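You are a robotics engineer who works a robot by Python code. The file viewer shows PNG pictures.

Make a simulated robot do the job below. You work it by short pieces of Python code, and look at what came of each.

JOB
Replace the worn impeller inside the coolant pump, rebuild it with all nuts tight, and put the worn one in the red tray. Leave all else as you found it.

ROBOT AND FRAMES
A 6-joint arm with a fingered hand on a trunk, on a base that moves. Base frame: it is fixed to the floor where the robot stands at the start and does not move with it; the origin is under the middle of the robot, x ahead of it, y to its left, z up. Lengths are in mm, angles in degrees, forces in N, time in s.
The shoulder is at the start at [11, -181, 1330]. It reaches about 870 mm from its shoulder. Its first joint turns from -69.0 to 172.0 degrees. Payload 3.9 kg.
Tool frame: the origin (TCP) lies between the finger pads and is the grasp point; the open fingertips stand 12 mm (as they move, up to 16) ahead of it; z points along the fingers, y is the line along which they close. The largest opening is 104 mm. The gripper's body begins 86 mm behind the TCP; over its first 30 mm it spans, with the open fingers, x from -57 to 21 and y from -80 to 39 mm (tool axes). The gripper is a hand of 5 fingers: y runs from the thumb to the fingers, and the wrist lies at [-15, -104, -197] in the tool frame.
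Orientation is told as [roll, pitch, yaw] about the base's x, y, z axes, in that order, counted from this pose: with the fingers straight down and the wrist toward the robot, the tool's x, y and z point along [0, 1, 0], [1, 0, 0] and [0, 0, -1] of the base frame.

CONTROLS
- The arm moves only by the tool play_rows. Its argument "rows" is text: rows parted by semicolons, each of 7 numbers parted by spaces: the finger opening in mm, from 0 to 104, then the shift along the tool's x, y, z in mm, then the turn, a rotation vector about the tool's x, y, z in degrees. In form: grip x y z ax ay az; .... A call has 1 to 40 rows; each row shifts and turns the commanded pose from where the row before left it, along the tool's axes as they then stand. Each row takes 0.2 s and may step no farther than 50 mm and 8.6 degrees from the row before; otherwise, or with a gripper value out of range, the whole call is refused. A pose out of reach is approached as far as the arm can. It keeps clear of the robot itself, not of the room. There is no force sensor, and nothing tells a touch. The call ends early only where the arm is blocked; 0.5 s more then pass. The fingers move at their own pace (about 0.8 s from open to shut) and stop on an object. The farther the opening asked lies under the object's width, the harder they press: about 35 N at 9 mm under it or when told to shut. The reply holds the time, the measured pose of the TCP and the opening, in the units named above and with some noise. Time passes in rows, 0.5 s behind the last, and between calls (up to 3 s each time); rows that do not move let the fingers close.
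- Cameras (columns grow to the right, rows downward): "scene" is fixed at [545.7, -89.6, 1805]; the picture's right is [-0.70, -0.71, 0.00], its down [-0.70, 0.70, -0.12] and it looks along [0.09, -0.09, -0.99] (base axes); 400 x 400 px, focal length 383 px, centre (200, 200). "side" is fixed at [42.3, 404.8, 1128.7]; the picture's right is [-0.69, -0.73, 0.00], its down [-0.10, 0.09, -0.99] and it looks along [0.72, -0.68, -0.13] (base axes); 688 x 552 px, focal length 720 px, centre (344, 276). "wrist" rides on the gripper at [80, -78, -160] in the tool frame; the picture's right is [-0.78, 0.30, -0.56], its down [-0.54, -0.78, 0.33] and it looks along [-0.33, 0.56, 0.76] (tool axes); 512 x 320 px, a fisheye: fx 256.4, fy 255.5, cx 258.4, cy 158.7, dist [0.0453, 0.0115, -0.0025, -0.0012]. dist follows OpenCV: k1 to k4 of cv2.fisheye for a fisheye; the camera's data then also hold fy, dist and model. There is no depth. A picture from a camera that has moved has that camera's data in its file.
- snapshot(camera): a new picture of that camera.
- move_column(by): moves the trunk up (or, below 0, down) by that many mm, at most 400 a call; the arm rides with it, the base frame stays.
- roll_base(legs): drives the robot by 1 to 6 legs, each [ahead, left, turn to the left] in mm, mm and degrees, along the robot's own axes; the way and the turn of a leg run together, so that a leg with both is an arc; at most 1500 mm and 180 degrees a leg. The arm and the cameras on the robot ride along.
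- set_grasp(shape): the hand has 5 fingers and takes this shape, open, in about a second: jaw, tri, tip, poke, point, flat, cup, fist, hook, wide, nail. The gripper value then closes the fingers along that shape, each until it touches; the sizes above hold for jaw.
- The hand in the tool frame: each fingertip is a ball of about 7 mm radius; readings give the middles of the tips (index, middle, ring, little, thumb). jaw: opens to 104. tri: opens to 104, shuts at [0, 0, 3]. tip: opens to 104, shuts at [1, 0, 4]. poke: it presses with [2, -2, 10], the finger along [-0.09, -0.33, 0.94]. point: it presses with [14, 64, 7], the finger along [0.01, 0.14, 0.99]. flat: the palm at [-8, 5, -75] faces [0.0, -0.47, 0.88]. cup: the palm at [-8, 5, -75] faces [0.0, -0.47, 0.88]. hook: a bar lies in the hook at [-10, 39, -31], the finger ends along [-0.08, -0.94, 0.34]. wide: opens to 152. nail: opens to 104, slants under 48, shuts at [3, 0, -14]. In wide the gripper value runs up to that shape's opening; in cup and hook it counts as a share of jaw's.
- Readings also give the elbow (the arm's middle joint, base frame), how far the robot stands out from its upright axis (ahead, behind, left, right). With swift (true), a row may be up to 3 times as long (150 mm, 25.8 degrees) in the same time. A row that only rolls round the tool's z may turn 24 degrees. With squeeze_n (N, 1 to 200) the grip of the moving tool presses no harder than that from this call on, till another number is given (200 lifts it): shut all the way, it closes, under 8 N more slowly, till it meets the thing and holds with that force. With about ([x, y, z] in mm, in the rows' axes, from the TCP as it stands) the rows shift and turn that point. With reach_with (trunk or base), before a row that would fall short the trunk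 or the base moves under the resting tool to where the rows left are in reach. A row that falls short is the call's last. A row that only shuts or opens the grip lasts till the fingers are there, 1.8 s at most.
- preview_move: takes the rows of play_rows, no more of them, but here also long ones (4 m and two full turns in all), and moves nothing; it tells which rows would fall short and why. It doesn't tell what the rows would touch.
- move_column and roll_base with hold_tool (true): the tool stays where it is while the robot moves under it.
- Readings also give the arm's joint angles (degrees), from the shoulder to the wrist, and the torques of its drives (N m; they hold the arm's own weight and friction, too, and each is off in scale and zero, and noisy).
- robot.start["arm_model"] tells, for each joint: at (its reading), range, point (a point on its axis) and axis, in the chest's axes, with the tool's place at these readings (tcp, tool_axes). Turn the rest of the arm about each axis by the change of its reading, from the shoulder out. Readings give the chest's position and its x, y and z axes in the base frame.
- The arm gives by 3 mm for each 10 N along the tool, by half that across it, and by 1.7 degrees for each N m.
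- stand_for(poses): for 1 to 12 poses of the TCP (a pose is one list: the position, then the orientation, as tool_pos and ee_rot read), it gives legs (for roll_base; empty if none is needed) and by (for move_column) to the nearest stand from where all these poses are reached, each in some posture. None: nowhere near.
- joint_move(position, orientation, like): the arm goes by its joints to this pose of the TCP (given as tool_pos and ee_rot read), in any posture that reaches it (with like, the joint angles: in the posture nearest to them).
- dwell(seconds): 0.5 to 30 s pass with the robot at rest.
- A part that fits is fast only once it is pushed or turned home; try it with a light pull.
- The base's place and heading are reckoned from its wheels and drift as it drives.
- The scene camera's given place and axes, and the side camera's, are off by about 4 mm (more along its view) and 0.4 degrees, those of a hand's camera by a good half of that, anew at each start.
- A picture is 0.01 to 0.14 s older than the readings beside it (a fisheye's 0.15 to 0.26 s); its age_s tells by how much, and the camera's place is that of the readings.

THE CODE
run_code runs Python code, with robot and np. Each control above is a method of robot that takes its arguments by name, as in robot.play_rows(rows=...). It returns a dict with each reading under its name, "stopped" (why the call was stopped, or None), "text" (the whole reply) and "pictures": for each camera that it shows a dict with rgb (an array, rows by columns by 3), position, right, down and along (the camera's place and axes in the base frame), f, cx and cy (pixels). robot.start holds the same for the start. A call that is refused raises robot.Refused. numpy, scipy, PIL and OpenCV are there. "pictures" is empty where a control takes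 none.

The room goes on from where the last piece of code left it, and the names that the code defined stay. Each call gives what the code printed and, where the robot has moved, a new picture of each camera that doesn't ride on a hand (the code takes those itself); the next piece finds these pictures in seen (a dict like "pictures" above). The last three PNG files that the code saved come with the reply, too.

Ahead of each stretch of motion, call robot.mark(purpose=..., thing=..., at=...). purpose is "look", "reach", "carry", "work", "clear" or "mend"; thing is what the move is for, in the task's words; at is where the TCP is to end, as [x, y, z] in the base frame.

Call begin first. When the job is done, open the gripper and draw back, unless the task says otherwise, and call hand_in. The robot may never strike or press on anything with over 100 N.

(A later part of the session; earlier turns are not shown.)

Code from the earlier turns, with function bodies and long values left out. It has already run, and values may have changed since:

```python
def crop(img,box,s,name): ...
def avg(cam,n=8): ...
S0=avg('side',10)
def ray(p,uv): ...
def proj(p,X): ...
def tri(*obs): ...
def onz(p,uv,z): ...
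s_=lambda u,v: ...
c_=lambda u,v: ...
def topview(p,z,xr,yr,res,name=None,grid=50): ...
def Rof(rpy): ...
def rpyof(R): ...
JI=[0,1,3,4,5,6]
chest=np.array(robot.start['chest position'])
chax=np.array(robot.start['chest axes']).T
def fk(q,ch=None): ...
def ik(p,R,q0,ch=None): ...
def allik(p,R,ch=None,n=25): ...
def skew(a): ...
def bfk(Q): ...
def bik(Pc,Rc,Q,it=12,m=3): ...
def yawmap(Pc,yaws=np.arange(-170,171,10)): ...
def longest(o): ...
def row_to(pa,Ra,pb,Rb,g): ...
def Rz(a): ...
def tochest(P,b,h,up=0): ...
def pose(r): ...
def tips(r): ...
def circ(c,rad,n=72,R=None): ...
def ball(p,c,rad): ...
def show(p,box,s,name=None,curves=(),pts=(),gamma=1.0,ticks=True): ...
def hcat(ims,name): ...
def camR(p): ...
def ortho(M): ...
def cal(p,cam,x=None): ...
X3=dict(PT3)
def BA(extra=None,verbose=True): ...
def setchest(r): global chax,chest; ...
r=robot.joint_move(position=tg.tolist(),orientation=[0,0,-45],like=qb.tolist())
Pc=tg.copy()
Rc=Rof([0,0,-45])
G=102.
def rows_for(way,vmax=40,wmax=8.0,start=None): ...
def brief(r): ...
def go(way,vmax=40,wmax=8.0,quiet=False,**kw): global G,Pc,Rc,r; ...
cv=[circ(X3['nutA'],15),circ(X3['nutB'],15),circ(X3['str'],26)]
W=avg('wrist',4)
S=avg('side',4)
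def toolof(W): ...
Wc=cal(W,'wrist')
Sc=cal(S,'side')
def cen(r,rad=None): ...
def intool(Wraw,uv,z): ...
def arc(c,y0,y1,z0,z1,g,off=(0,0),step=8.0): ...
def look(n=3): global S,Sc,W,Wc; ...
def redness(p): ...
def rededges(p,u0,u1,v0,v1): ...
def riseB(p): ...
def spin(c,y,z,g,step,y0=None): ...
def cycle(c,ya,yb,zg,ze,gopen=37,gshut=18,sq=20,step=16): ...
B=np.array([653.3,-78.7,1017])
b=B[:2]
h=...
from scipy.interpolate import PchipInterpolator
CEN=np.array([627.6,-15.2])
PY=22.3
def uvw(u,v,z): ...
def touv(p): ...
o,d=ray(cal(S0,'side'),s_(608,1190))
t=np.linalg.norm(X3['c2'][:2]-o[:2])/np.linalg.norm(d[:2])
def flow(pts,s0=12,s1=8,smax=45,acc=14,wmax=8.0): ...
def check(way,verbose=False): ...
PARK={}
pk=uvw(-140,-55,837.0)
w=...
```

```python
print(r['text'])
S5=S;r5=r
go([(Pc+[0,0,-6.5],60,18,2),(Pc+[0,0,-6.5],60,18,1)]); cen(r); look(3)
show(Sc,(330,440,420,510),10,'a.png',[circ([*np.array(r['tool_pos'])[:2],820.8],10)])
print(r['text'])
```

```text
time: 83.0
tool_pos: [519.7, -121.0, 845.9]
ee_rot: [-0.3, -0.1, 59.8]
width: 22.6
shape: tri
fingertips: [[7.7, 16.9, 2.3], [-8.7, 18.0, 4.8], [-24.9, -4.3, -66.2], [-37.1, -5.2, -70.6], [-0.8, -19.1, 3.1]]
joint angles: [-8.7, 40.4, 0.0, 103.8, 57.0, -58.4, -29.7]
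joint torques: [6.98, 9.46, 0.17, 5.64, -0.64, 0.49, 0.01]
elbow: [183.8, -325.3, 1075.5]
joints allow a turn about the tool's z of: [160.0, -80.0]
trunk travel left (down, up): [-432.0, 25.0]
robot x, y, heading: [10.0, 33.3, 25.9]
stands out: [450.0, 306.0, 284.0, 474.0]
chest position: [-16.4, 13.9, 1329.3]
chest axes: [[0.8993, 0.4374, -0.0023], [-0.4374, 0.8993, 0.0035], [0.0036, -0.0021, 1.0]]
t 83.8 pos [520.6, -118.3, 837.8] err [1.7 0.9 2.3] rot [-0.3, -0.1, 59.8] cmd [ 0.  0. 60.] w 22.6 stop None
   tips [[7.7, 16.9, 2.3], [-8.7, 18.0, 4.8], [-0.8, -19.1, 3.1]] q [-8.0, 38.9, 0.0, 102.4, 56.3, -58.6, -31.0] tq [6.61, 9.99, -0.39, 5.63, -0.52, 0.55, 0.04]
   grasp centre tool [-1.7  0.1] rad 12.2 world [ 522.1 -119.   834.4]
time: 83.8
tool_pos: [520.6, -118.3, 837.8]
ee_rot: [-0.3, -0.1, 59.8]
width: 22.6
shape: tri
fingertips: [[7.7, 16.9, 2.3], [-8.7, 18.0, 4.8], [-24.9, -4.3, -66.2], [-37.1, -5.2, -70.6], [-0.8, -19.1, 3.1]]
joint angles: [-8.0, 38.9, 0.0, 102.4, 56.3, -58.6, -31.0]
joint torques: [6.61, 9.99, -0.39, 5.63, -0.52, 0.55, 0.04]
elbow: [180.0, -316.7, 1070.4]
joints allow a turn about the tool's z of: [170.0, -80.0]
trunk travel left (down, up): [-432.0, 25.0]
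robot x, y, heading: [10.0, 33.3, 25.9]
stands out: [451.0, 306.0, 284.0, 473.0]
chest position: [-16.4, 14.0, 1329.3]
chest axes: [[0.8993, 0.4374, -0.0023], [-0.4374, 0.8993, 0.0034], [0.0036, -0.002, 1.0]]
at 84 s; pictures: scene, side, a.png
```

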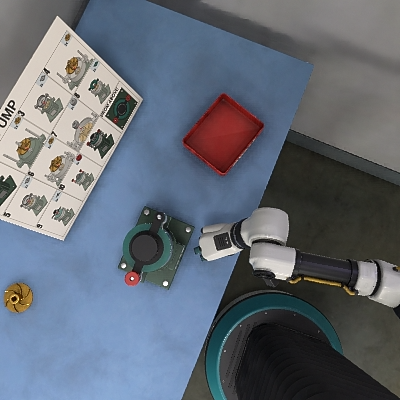

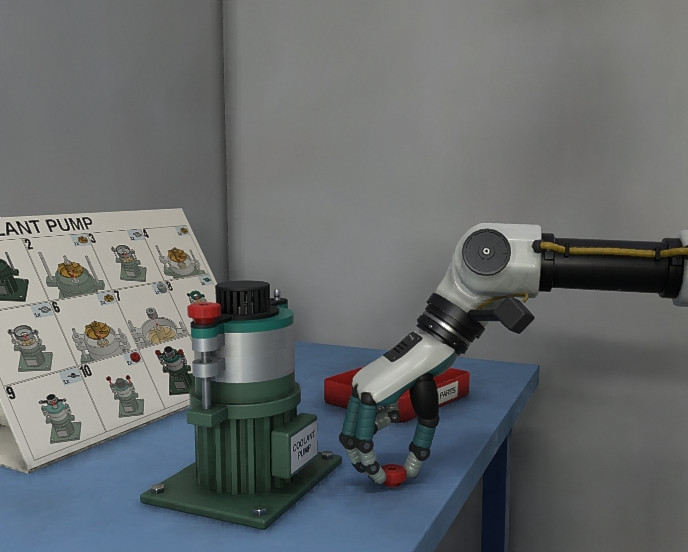

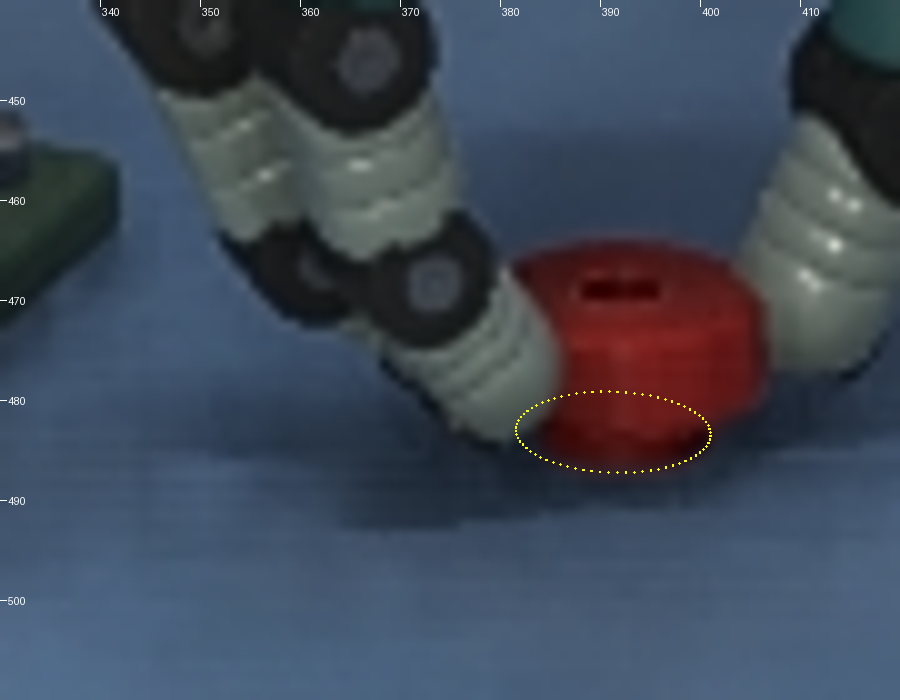

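```python
robot.mark(purpose='clear',thing='right red nut',at=(Pc+[0,0,25]).tolist())
go([(Pc+[0,0,-1.0],60,18,1),(Pc+[0,0,-1.0],60,40,1)]); PARK['nutB']=dict(cmd=Pc.copy(),meas=np.array(r['tool_pos']),yaw=60)
look(2); PARK['nutB']['W']=W; show(Wc,(190,140,330,280),6,'c.png')
A=np.array([602.0,47.2,1017]); a=A[:2]
w=flow([(Pc+[0,0,25],60,40),(uvw(-138,-35,940),40,40),(uvw(-110,15,1035),5,40),(uvw(-35,60,1055),-28,40),([*a,1033],-38,40)],s0=10,s1=7)
if check(w):
    robot.mark(purpose='reach',thing='left red nut',at=[602,47,1016])
    go(w+[(w[-1][0],-38,40,2)]); look(3); T=tips(r)[[0,1,4]]
    show(Sc,(160,250,260,340),9,'a.png',[ball(Sc,t,7) for t in T]+cv)
    show(Wc,(190,140,330,280),7,'b.png',[ball(Wc,t,7) for t in T]+cv,list(X3.values()))
```

```text
t 85.3 pos [519.4, -118.3, 836.2] err [0.5 0.9 1.7] rot [-0.3, -0.1, 59.8] cmd [ 0.  0. 60.] w 40.9 stop None
   tips [[8.5, 27.1, 3.7], [-9.1, 27.4, 3.8], [0.0, -28.0, 3.3]] q [-7.9, 38.8, 0.0, 102.1, 56.3, -58.5, -31.3] tq [6.81, 9.28, 0.04, 5.5, -0.45, 0.56, -0.01]
check rows 15 err 0.0 sv 47 qmin [ -13.  -11.   85.  -44. -104.  -30.] qmax [ 34.  47. 129.  58. -58.  54.] elbow zmin [ 205. -110. 1017.]
t 89.6 pos [603.1, 47.1, 1034.2] err [ 1.1 -0.1  1.2] rot [0.1, 0.2, -38.2] cmd [  0.   0. -38.] w 40.9 stop None
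   tips [[8.5, 27.1, 3.7], [-9.1, 27.4, 3.8], [0.0, -28.0, 3.3]] q [34.7, -11.4, 0.0, 84.9, -44.5, -100.0, 53.4] tq [14.97, -2.09, 0.11, 6.31, -1.31, 0.3, -0.03]
at 90 s; pictures: scene, side, c.png, a.png, b.png
```

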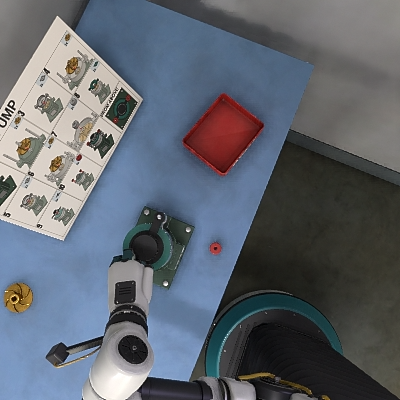

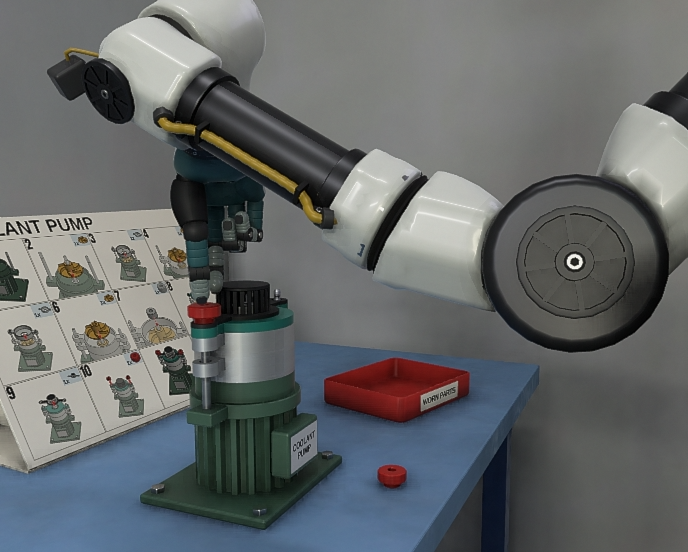

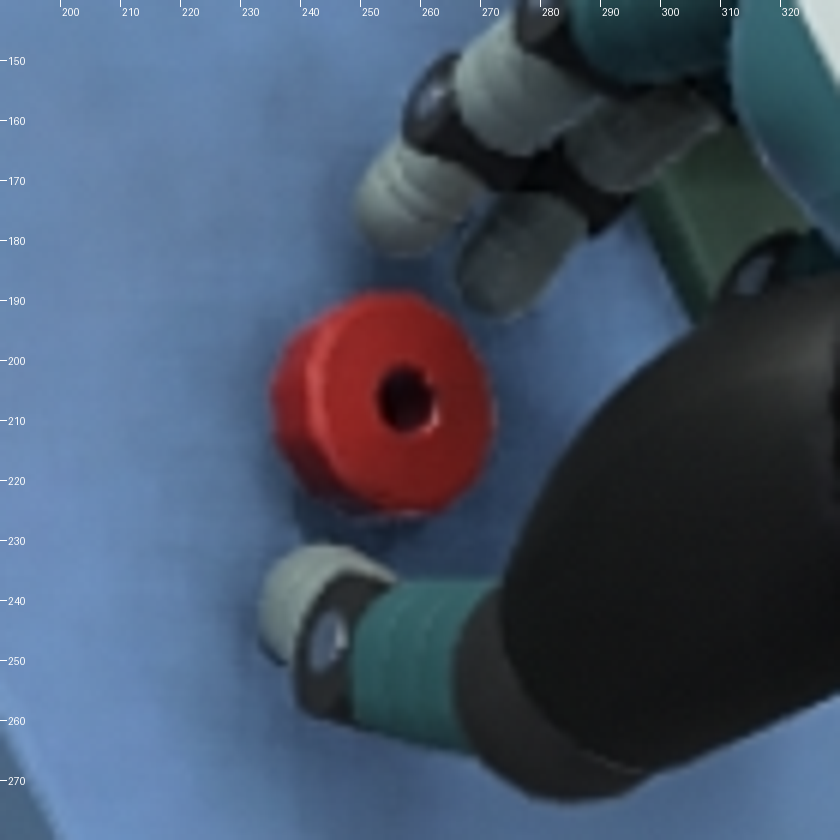

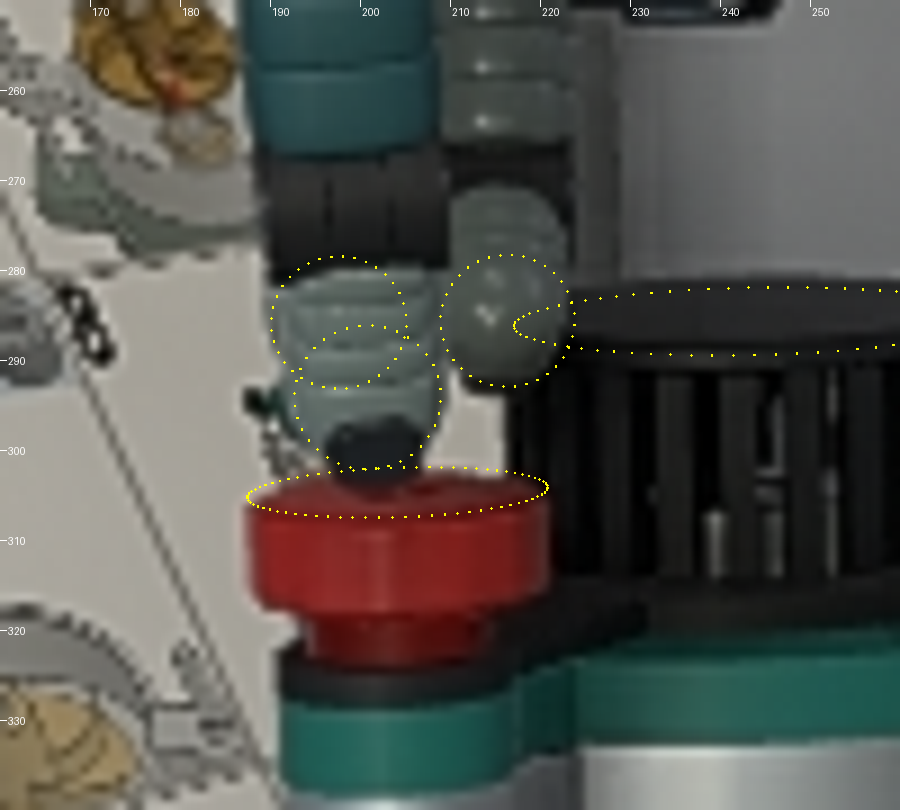

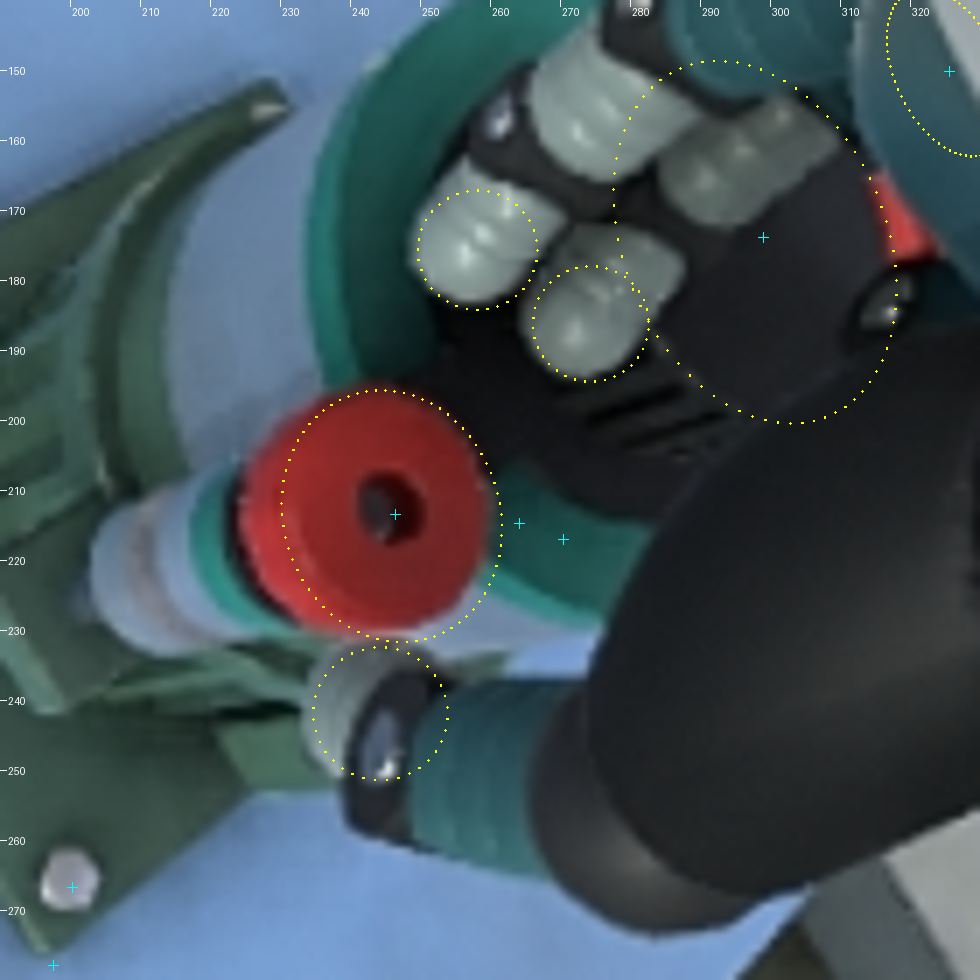

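```python
W6=W
a=np.array([601.7,47.6])
go([([*a,1014.8],-38,38,3),([*a,1014.8],-38,18,1)],squeeze_n=20); c,w=cen(r)
if np.abs(c).max()<2.5:
    robot.mark(purpose='work',thing='left red nut: unscrew',at=[602,47,1016])
    go(arc(a,-38,-14,1014.8,1014.8,18,step=6)); cen(r)
look(3)
refA=rededges(S0,189,192,290,330)
def riseA(p,u0=189,u1=192): return (np.array(rededges(S0,u0,u1,285,322))-rededges(p,u0,u1,285,322))*652/720.5
print(riseA(S))
show(Sc,(160,250,260,340),9,'a.png')
show(Wc,(190,140,330,280),7,'b.png')
```

```text
t 91.9 pos [603.0, 48.8, 1015.6] err [1.3 1.2 0.8] rot [0.2, 0.0, -38.0] cmd [  0.   0. -38.] w 23.1 stop None
   tips [[8.7, 17.8, 3.8], [-8.8, 19.4, 3.1], [1.3, -18.7, 2.1]] q [33.0, -11.4, 0.0, 83.9, -44.1, -97.7, 55.0] tq [13.7, -0.38, 0.56, 5.31, -1.63, -0.3, -0.12]
   grasp centre tool [-1.7  0.9] rad 12.8 world [ 602.7   46.9 1012.6]
t 93.2 pos [602.8, 48.6, 1015.9] err [1.1 1.  1.1] rot [-0.1, 0.2, -14.2] cmd [  0.   0. -14.] w 22.3 stop None
   tips [[8.7, 17.8, 3.8], [-7.7, 18.6, 4.1], [0.0, -19.4, 3.0]] q [28.9, -8.7, 0.0, 93.9, -31.6, -92.3, 32.3] tq [13.48, 0.53, 0.47, 6.02, -1.33, 0.33, -0.14]
   grasp centre tool [-0.4  0.3] rad 12.7 world [ 603.    48.2 1012.3]
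[0.3 0.2]
at 93 s; pictures: scene, side, a.png, b.png
```

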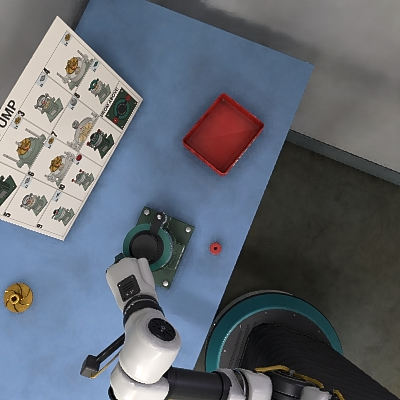

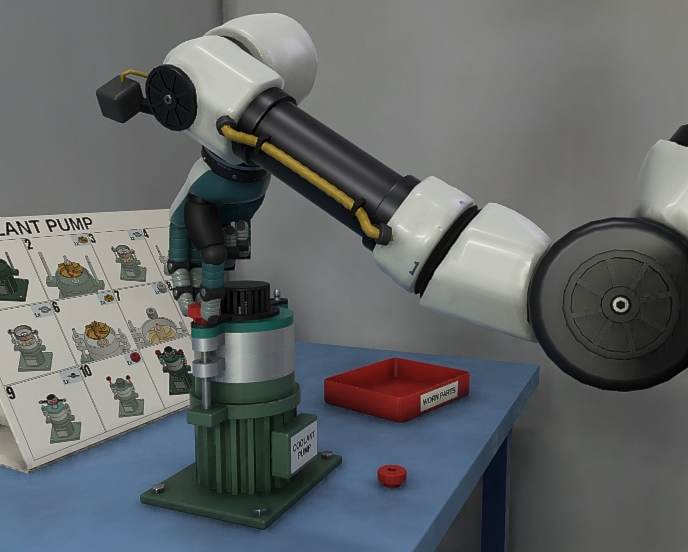

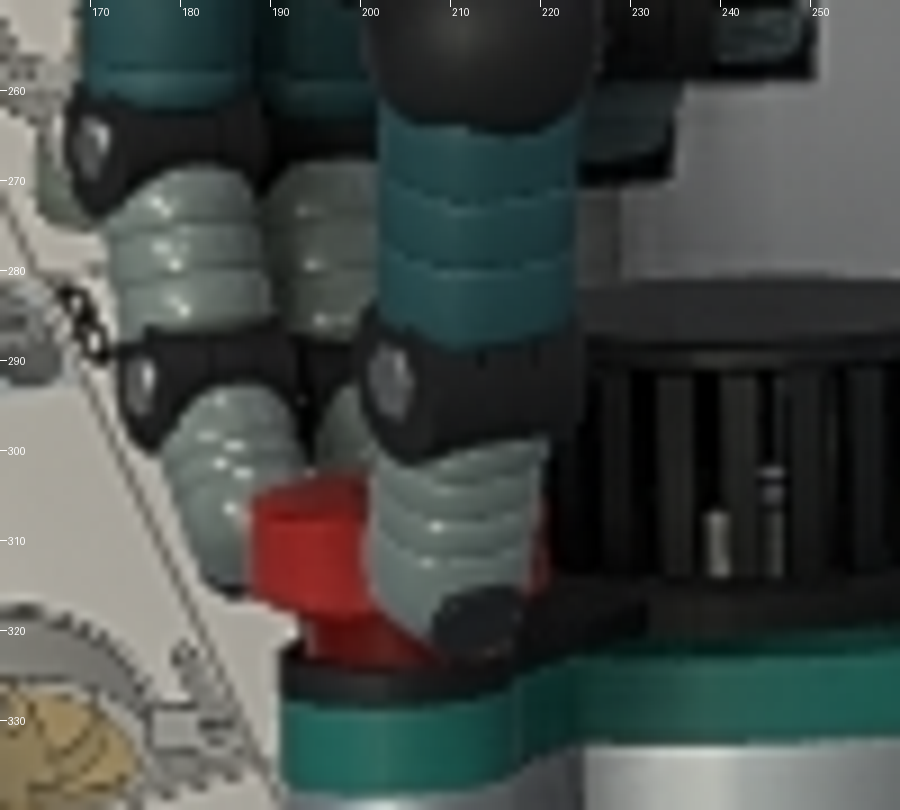

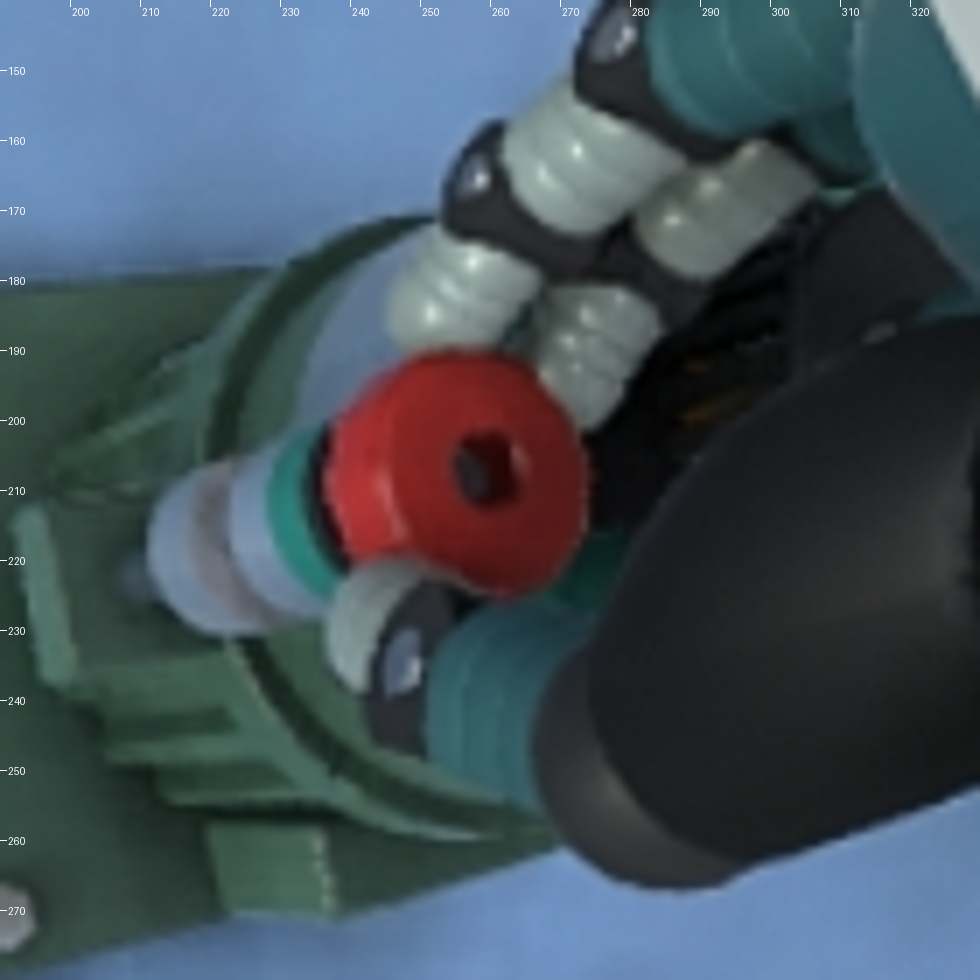

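```python
a=np.array([601.9,47.4])
w=[([*a,1015.8],-6,18,1),spin(a,100,1015.8,18,18,-6)]
print(check(arc(a,-14,100,1016,1016,18)))
go(w); cen(r)
cycle(a,-42,100,1015.2,1017.4,gopen=35,step=17); cen(r); look(3)
print(riseA(S,215,218))
show(Sc,(160,250,260,340),9,'a.png')
show(Wc,(190,140,330,280),7,'b.png')
```

```text
check rows 15 err 0.0 sv 86 qmin [  26.   -6.   82.  -25. -108.  -60.] qmax [ 40.  18. 103.  54. -91.  26.] elbow zmin [ 251.  -53. 1046.]
True
t 95.1 pos [600.6, 46.6, 1016.8] err [-1.3 -0.8  1. ] rot [0.2, 0.0, 99.9] cmd [  0.   0. 100.] w 22.6 stop None
   tips [[9.2, 17.1, 3.4], [-8.3, 18.2, 4.2], [0.0, -19.4, 3.0]] q [40.4, 16.8, 0.0, 82.5, 53.3, -108.8, -59.3] tq [17.95, 2.45, 0.53, 6.48, 0.5, 0.94, -0.09]
   grasp centre tool [-0.6  0.2] rad 12.6 world [ 601.2   46.9 1013.3]
t 101.0 pos [602.7, 46.9, 1017.4] err [ 0.8 -0.5  0. ] rot [0.0, -0.3, 100.2] cmd [  0.   0. 100.] w 21.9 stop None
   tips [[9.3, 17.1, 4.0], [-10.3, 17.0, 3.6], [1.2, -19.1, 3.3]] q [40.5, 16.9, 0.0, 82.5, 53.5, -108.6, -59.6] tq [18.2, 1.82, 0.67, 6.4, 0.64, 0.81, 0.02]
   grasp centre tool [-0.4  0.3] rad 12.4 world [ 603.1   47.3 1013.8]
[0.1  0.75]
at 101 s; pictures: scene, side, a.png, b.png
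```

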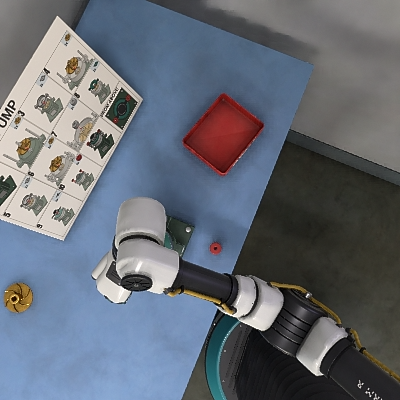

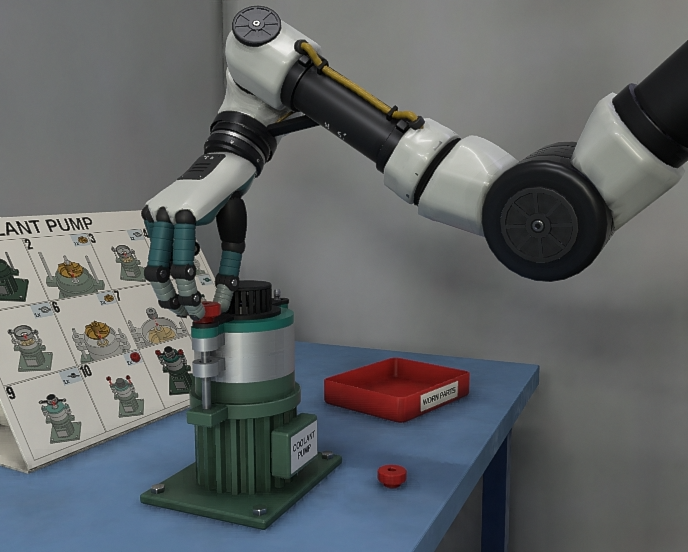

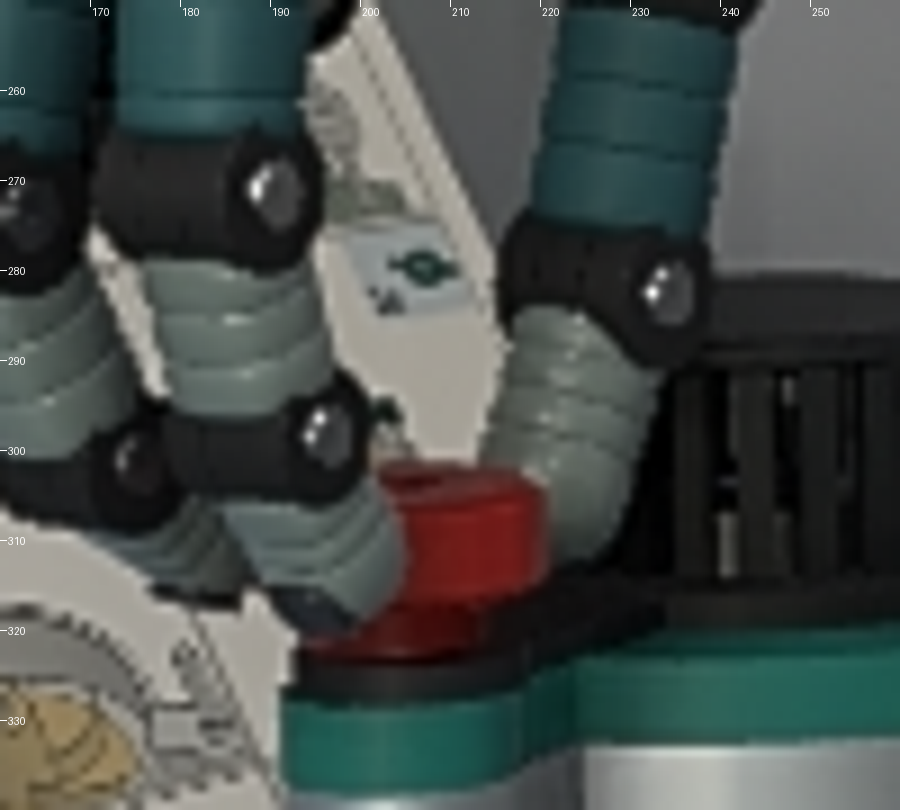

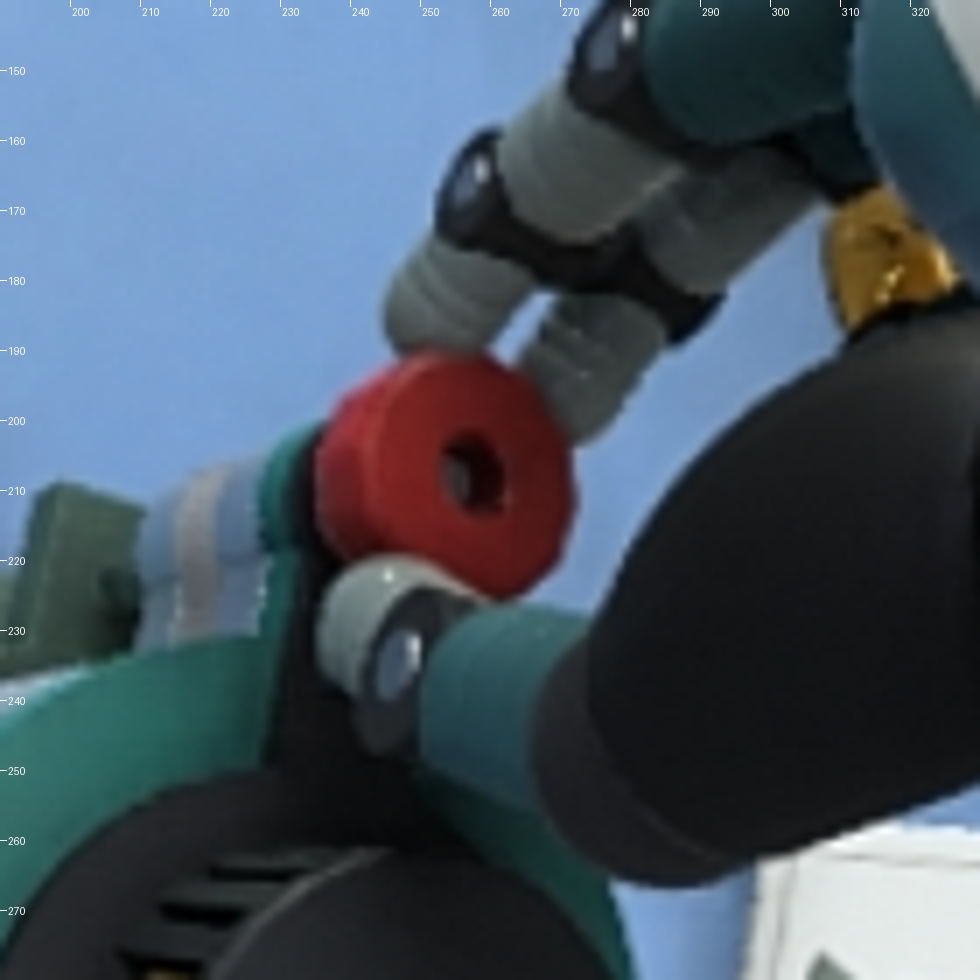

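```python
def hA(p): return np.array([riseA(p,207,211)[0],riseA(p,215,218)[1]])
print(hA(S)); h=0.9
for i in range(9):
    cycle(a,-42 if h<2 else -46,102,1014.6+h,1014.6+h+2.6,gopen=35,step=18); c,w=cen(r); look(3); e=hA(S); print('RISE',e); hn=e.mean()
    d=hn-h; h=hn
    if d>1.0 or d<0.15 or np.abs(c).max()>3: break
show(Sc,(160,250,260,340),9,'a.png')
show(Wc,(190,140,330,280),7,'b.png')
```

```text
Traceback (most recent call last):
  File "code30", line 3, in <module>
    print(hA(S)); h=0.9
          ~~^^^
  File "code30", line 2, in hA
    def hA(p): return np.array([riseA(p,207,211)[0],riseA(p,215,218)[1]])
                                ~~~~~^^^^^^^^^^^
  File "code28", line 10, in riseA
    def riseA(p,u0=189,u1=192): return (np.array(rededges(S0,u0,u1,285,322))-rededges(p,u0,u1,285,322))*652/720.5
                                                 ~~~~~~~~^^^^^^^^^^^^^^^^^^
  File "code22", line 4, in rededges
    return v0+.5+a-(pr[a]-h)/(pr[a]-pr[a-1]), v0+.5+c+(pr[c]-h)/(pr[c]-pr[c+1])
                                                                       ~~^^^^^
IndexError: index 37 is out of bounds for axis 0 with size 37
at 101 s; pictures: none, as the robot has not moved
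```

```python
def topedge(p,u0,u1,v0,v1):
    pr=redness(p)[v0:v1,u0:u1].mean(1); h=0.35; a_=np.where(pr>h)[0][0]; return v0+.5+a_-(pr[a_]-h)/(pr[a_]-pr[a_-1])
def hA(p): return np.array([(topedge(S0,207,211,285,322)-topedge(p,207,211,285,322))*652/720.5,riseA(p,215,218)[1]])
print(hA(S)); h=0.9
for i in range(9):
    cycle(a,-42 if h<2 else -46,102,1014.6+h,1014.6+h+2.6,gopen=35,step=18); c,w=cen(r); look(3); e=hA(S); print('RISE',e); hn=e.mean()
    d=hn-h; h=hn
    if d>1.0 or d<0.1 or np.abs(c).max()>3: break
show(Sc,(160,250,260,340),9,'a.png')
show(Wc,(190,140,330,280),7,'b.png')
```

```text
[0.26 0.75]
t 106.8 pos [602.2, 45.9, 1018.2] err [ 0.3 -1.5  0.1] rot [-0.1, 0.0, 102.1] cmd [  0.   0. 102.] w 22.2 stop None
   tips [[8.8, 17.2, 3.0], [-9.9, 18.4, 4.0], [1.2, -19.1, 3.3]] q [41.1, 16.6, 0.0, 81.8, 53.5, -109.7, -61.3] tq [18.31, 2.59, 0.42, 7.49, 0.94, 1.02, 0.1]
   grasp centre tool [-1.7  0.4] rad 12.8 world [ 603.7   46.7 1014.8]
RISE [0.61 1.64]
t 112.5 pos [601.6, 47.9, 1017.9] err [-0.3  0.5 -0.4] rot [0.0, -0.1, 102.1] cmd [  0.   0. 102.] w 22.3 stop None
   tips [[8.4, 17.7, 4.5], [-9.4, 16.6, 2.5], [0.2, -19.7, 3.4]] q [41.2, 16.6, 0.0, 81.6, 53.7, -109.8, -61.2] tq [18.53, 3.4, 0.34, 6.49, 0.57, 0.7, -0.01]
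   grasp centre tool [ 0.6 -0.2] rad 12.5 world [ 601.1   47.6 1014.4]
RISE [1.12 1.68]
t 118.2 pos [603.2, 46.6, 1018.9] err [ 1.3 -0.8  0.3] rot [-0.2, -0.1, 101.7] cmd [  0.   0. 102.] w 22.4 stop None
   tips [[9.0, 17.0, 3.2], [-8.9, 17.4, 2.8], [0.3, -18.6, 3.3]] q [41.0, 16.7, 0.0, 81.9, 53.6, -109.5, -60.9] tq [19.99, 1.98, 0.3, 7.68, 1.28, 1.2, 0.01]
   grasp centre tool [-0.3  0.4] rad 12.0 world [ 603.4   47.1 1015.8]
RISE [1.93 1.85]
t 123.9 pos [602.2, 48.1, 1019.1] err [0.3 0.7 0. ] rot [0.2, 0.1, 102.0] cmd [  0.   0. 102.] w 20.3 stop None
   tips [[8.4, 16.0, 4.4], [-8.2, 16.5, 4.2], [1.6, -20.0, 3.1]] q [41.3, 16.5, 0.0, 81.6, 53.5, -110.0, -61.0] tq [17.74, 2.88, 0.01, 7.07, 0.73, 0.42, 0.14]
   grasp centre tool [-0.4 -1. ] rad 12.1 world [ 602.8   47.2 1015.2]
RISE [2.25 2.68]
t 129.8 pos [603.2, 46.0, 1019.5] err [ 1.3 -1.4 -0.2] rot [0.1, 0.1, 102.3] cmd [  0.   0. 102.] w 22.6 stop None
   tips [[9.4, 16.6, 4.8], [-8.6, 17.0, 2.3], [1.6, -20.0, 3.1]] q [41.5, 16.5, 0.0, 81.4, 53.5, -110.1, -61.2] tq [17.96, 3.27, -0.18, 6.67, 0.77, 0.69, 0.02]
   grasp centre tool [ 0.  -0.5] rad 12.5 world [ 603.3   45.5 1016.1]
RISE [2.68 3.19]
t 135.8 pos [602.9, 45.7, 1019.8] err [ 1.  -1.7 -0.3] rot [-0.1, -0.1, 101.9] cmd [  0.   0. 102.] w 21.7 stop None
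   tips [[9.4, 16.6, 4.8], [-8.6, 17.0, 2.3], [0.4, -20.0, 2.7]] q [41.2, 16.7, 0.0, 81.9, 53.7, -109.7, -60.9] tq [18.7, 2.47, 0.48, 7.04, 0.81, 1.0, 0.04]
   grasp centre tool [ 0.  -0.5] rad 12.5 world [ 603.    45.2 1016.5]
RISE [3.41 4.17]
t 141.7 pos [602.3, 47.3, 1020.9] err [ 0.4 -0.1 -0.1] rot [-0.2, -0.2, 102.2] cmd [  0.   0. 102.] w 21.9 stop None
   tips [[9.0, 17.5, 3.1], [-8.5, 17.8, 3.5], [1.7, -19.3, 2.9]] q [41.3, 16.7, 0.0, 81.9, 53.8, -109.8, -61.0] tq [18.95, 1.69, -0.15, 6.76, 1.02, 0.9, -0.01]
   grasp centre tool [-0.   0.2] rad 12.5 world [ 602.3   47.5 1017.7]
RISE [3.75 4.56]
t 147.6 pos [603.6, 46.7, 1022.1] err [ 1.7 -0.7  0.7] rot [0.1, -0.2, 102.0] cmd [  0.   0. 102.] w 21.7 stop None
   tips [[8.7, 18.7, 4.2], [-9.6, 17.8, 2.4], [1.7, -19.3, 2.9]] q [41.5, 16.7, 0.0, 81.8, 53.9, -110.0, -60.8] tq [18.66, 2.17, 0.24, 7.05, 1.27, 1.03, -0.01]
   grasp centre tool [0.4 0.6] rad 12.9 world [ 603.1   47.2 1018.9]
RISE [4.32 5.07]
t 153.6 pos [601.8, 47.6, 1024.4] err [-0.1  0.2  2.5] rot [-0.1, -0.1, 102.0] cmd [  0.   0. 102.] w 21.8 stop None
   tips [[9.2, 16.9, 4.2], [-9.4, 17.4, 4.6], [1.6, -20.1, 3.5]] q [41.4, 16.7, 0.0, 82.2, 53.8, -110.0, -60.5] tq [17.08, 1.57, 0.12, 6.2, 0.77, 0.16, 0.15]
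   grasp centre tool [-0.6 -0.4] rad 12.8 world [ 602.4   47.4 1020.3]
RISE [7.32 7.42]
at 154 s; pictures: scene, side, a.png, b.png
```

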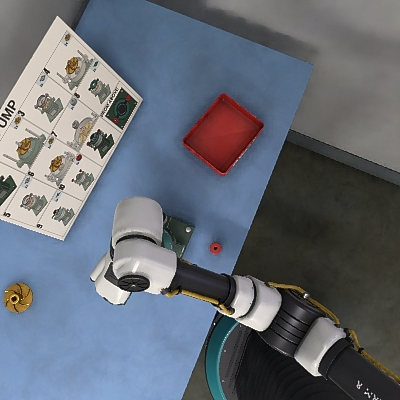

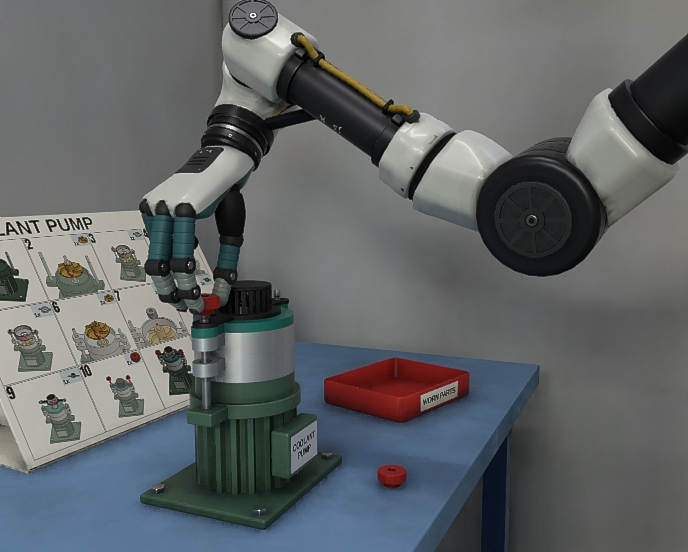

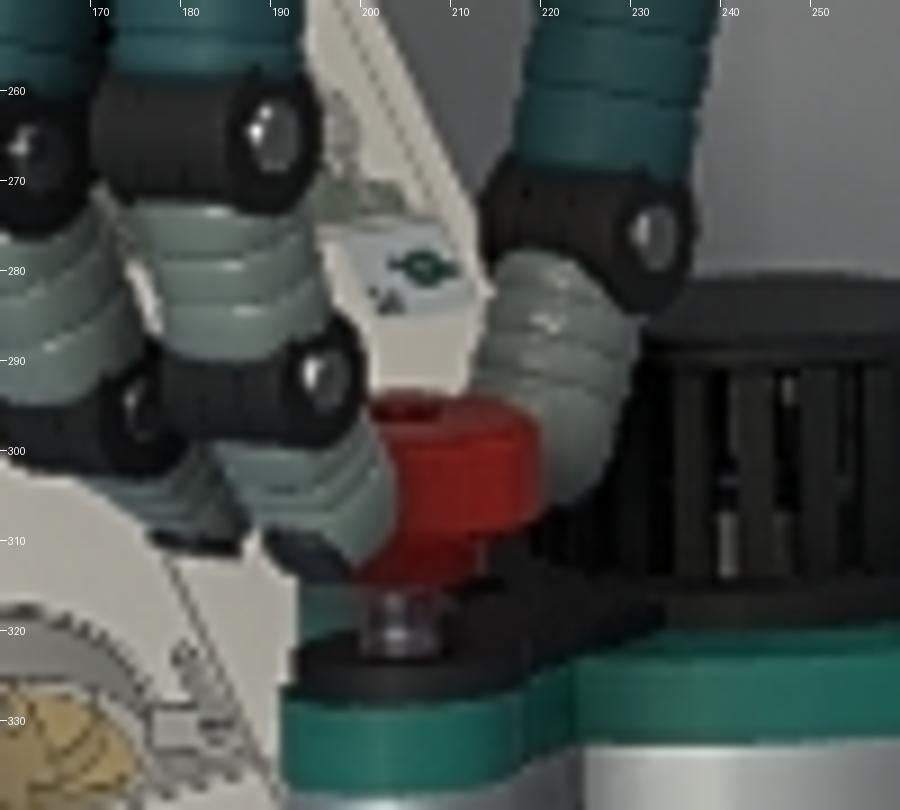

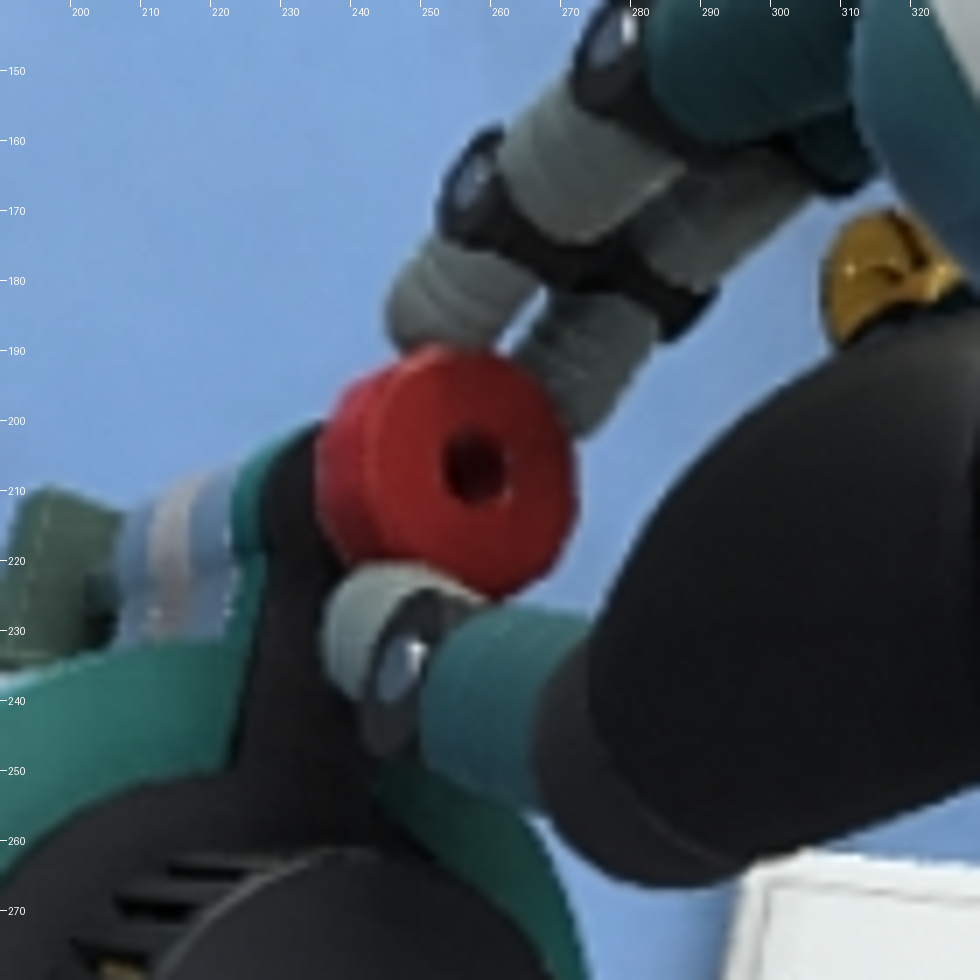

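```python
pk=uvw(-140,0,835.0)
w=flow([([*a,1036],102,18),([*a,1046],98,18),(uvw(-70,45,1046),85,18),(uvw(-130,8,985),68,18),(uvw(-140,0,880),60,18),(pk+[0,0,7],60,18)],s0=6,s1=7)+[(pk,60,18,2),(pk,60,18,1)]
if check(w):
    robot.mark(purpose='carry',thing='left red nut to the table',at=pk.tolist())
    go(w); cen(r); look(3)
    u,v=proj(Sc,pk); show(Sc,(u-50,v-35,u+50,v+35),9,'a.png',[circ([*np.array(r['tool_pos'])[:2],820.8],9)])
    show(Wc,(190,140,330,280),6,'b.png')
    show(Sc,(180,270,310,340),9,'c.png')
```

```text
check rows 13 err 0.0 sv 52 qmin [  -7.   17.   82.   47. -111.  -60.] qmax [ 42.  47. 122.  66. -64. -17.] elbow zmin [ 163. -274. 1041.]
t 157.6 pos [497.3, -68.6, 834.5] err [-0.8 -0.3 -0.5] rot [-0.1, -0.2, 59.8] cmd [ 0.  0. 60.] w 21.9 stop None
   tips [[8.5, 18.3, 3.7], [-9.1, 17.9, 3.9], [0.1, -18.1, 2.2]] q [-6.8, 28.6, 0.0, 106.6, 45.5, -64.4, -28.8] tq [7.01, 7.75, 0.43, 5.85, -0.51, 0.6, 0.1]
   grasp centre tool [0.1 1.1] rad 12.2 world [497.8 -67.6 831.2]
at 158 s; pictures: scene, side, a.png, b.png, c.png
```

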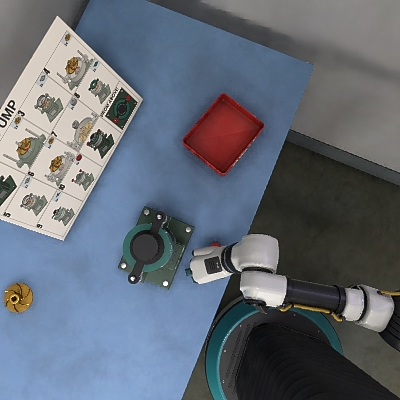

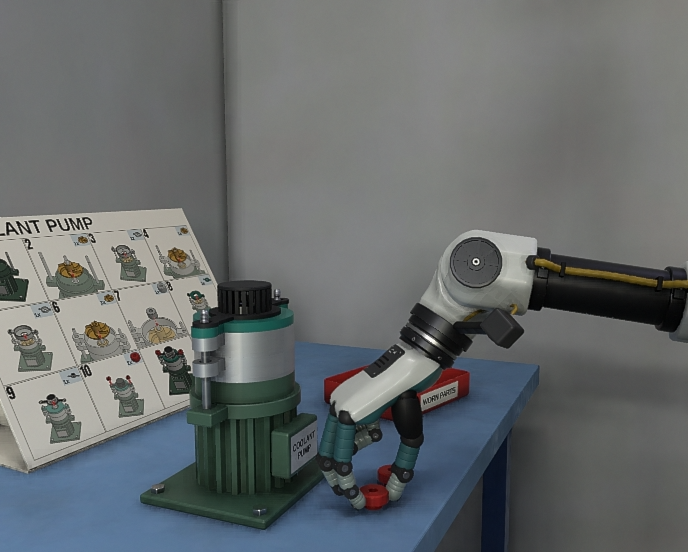

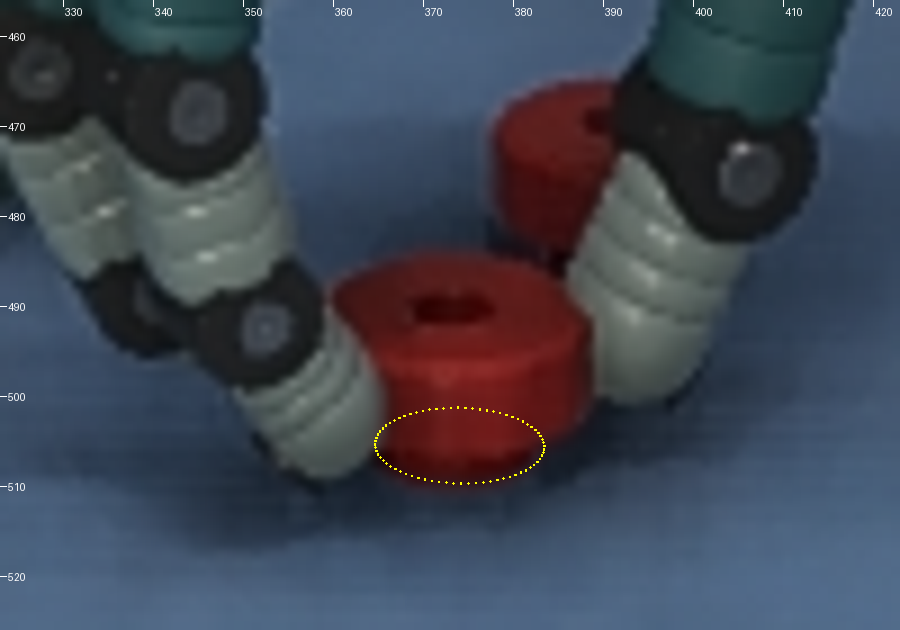

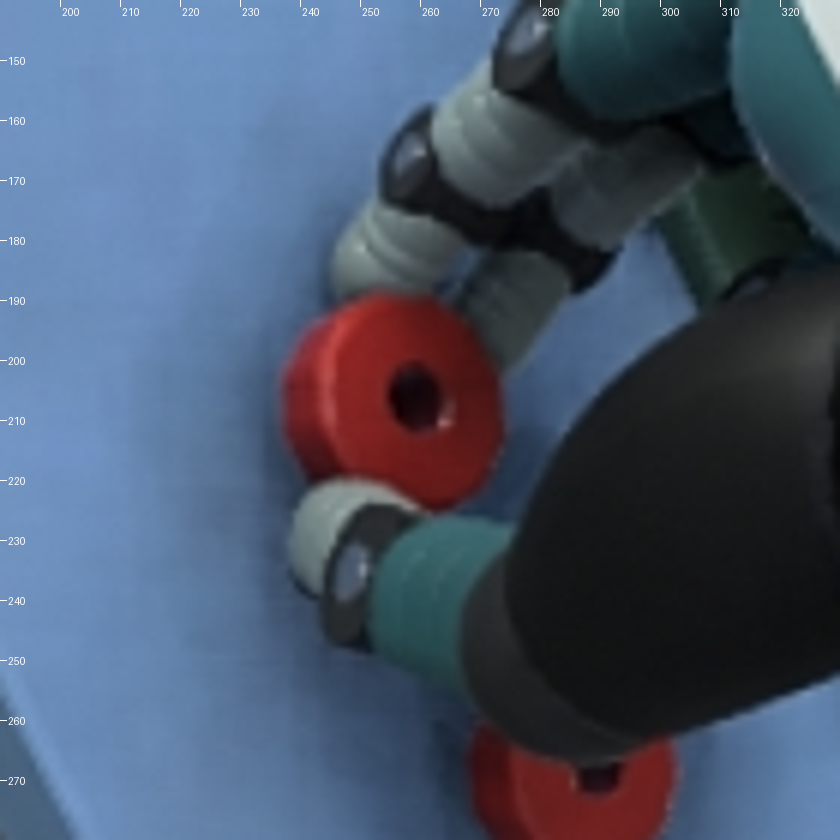

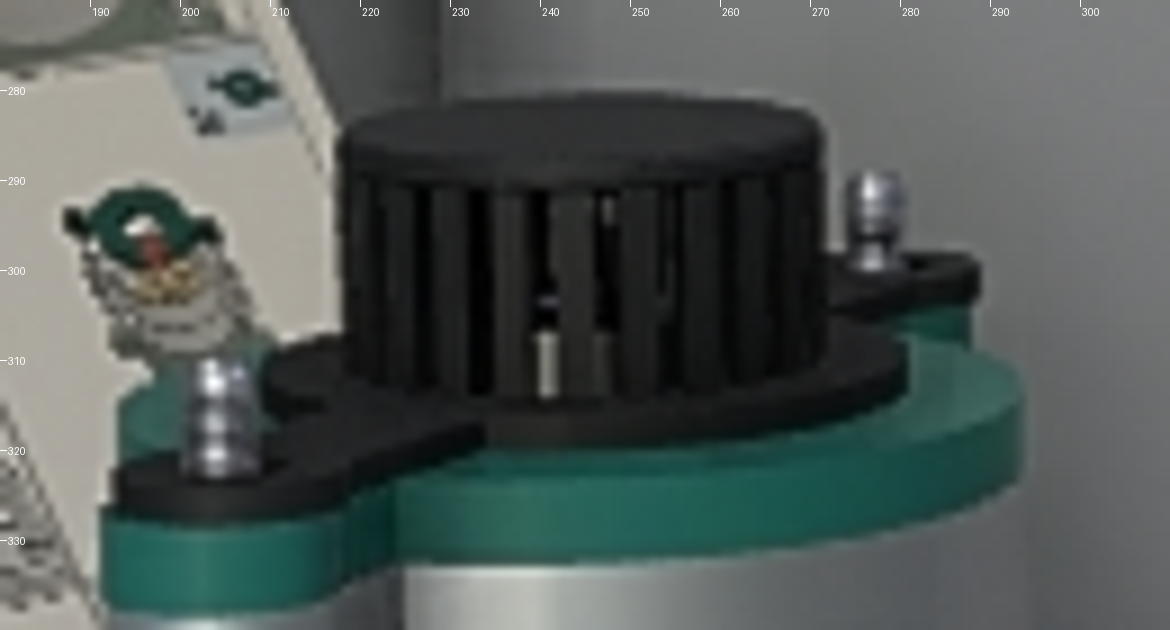

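```python
robot.mark(purpose='clear',thing='left red nut',at=(Pc+[0,0,25]).tolist())
go([(Pc+[0,0,0.8],60,40,1,1),(Pc+[0,0,0.8],60,40,1)]); PARK['nutA']=dict(cmd=Pc.copy(),meas=np.array(r['tool_pos']),yaw=60)
look(2); PARK['nutA']['W']=W
st=np.array([627.2,-16.2])
w=flow([(Pc+[0,0,25],60,40),(uvw(-140,0,940),40,44),(uvw(-115,0,1035),5,58),(uvw(-45,0,1062),-25,66),([*st,1042],-35,66)],s0=10,s1=7)
if check(w):
    robot.mark(purpose='reach',thing='black strainer',at=[627,-16,1020])
    go(w+[(w[-1][0],-35,66,2)]); look(3); T=tips(r)[[0,1,4]]
    show(Sc,(180,240,310,340),8,'a.png',[ball(Sc,t,7) for t in T]+cv)
    show(Wc,(150,120,350,300),5,'b.png',[ball(Wc,t,7) for t in T]+cv,list(X3.values()))
for yaw in (30,35,40,45): check(flow([(uvw(20,-100,1060),10,50),(uvw(45,-158,950),yaw,50),(uvw(45,-158,842),yaw,50)]))
```

```text
t 159.1 pos [498.5, -68.2, 836.5] err [0.4 0.1 0.7] rot [-0.1, -0.2, 59.8] cmd [ 0.  0. 60.] w 41.1 stop None
   tips [[8.0, 26.8, 4.1], [-8.2, 28.2, 4.4], [-0.8, -28.0, 3.0]] q [-6.6, 28.5, 0.0, 106.7, 45.4, -64.6, -28.7] tq [6.61, 7.17, 0.34, 6.05, -0.5, 0.63, -0.04]
check rows 15 err 0.0 sv 48 qmin [  -9.   -1.   89.  -33. -107.  -27.] qmax [ 34.  35. 130.  47. -65.  48.] elbow zmin [ 210. -153. 1018.]
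t 163.5 pos [628.3, -15.0, 1044.2] err [1.1 1.2 2.2] rot [0.2, 0.1, -35.4] cmd [  0.   0. -35.] w 63.9 stop None
   tips [[8.2, 39.8, 4.0], [-8.1, 39.0, 3.4], [-0.2, -41.1, 3.2]] q [34.5, -1.3, 0.0, 89.1, -33.9, -101.4, 48.4] tq [14.64, 0.53, 0.48, 6.09, -1.2, 0.33, -0.11]
check rows 13 err 0.0 sv 45 qmin [  31.    3.   45.  -26. -100.  -30.] qmax [ 37.  34.  97.  40. -52.  42.] elbow zmin [ 297.  -78. 1069.]
check rows 13 err 0.0 sv 37 qmin [  31.    4.   40.  -26. -100.  -39.] qmax [ 40.  35.  97.  44. -53.  42.] elbow zmin [ 298.  -80. 1070.]
check rows 14 err 0.0 sv 25 qmin [  31.    3.   34.  -26. -100.  -48.] qmax [ 44.  35.  97.  48. -54.  42.] elbow zmin [ 298.  -78. 1070.]
check rows 14 err 1.5 sv 4 qmin [  31.    4.   22.  -26. -100.  -60.] qmax [ 51.  36.  97.  51. -54.  42.] elbow zmin [ 291.  -54. 1070.]
at 164 s; pictures: scene, side, a.png, b.png
```

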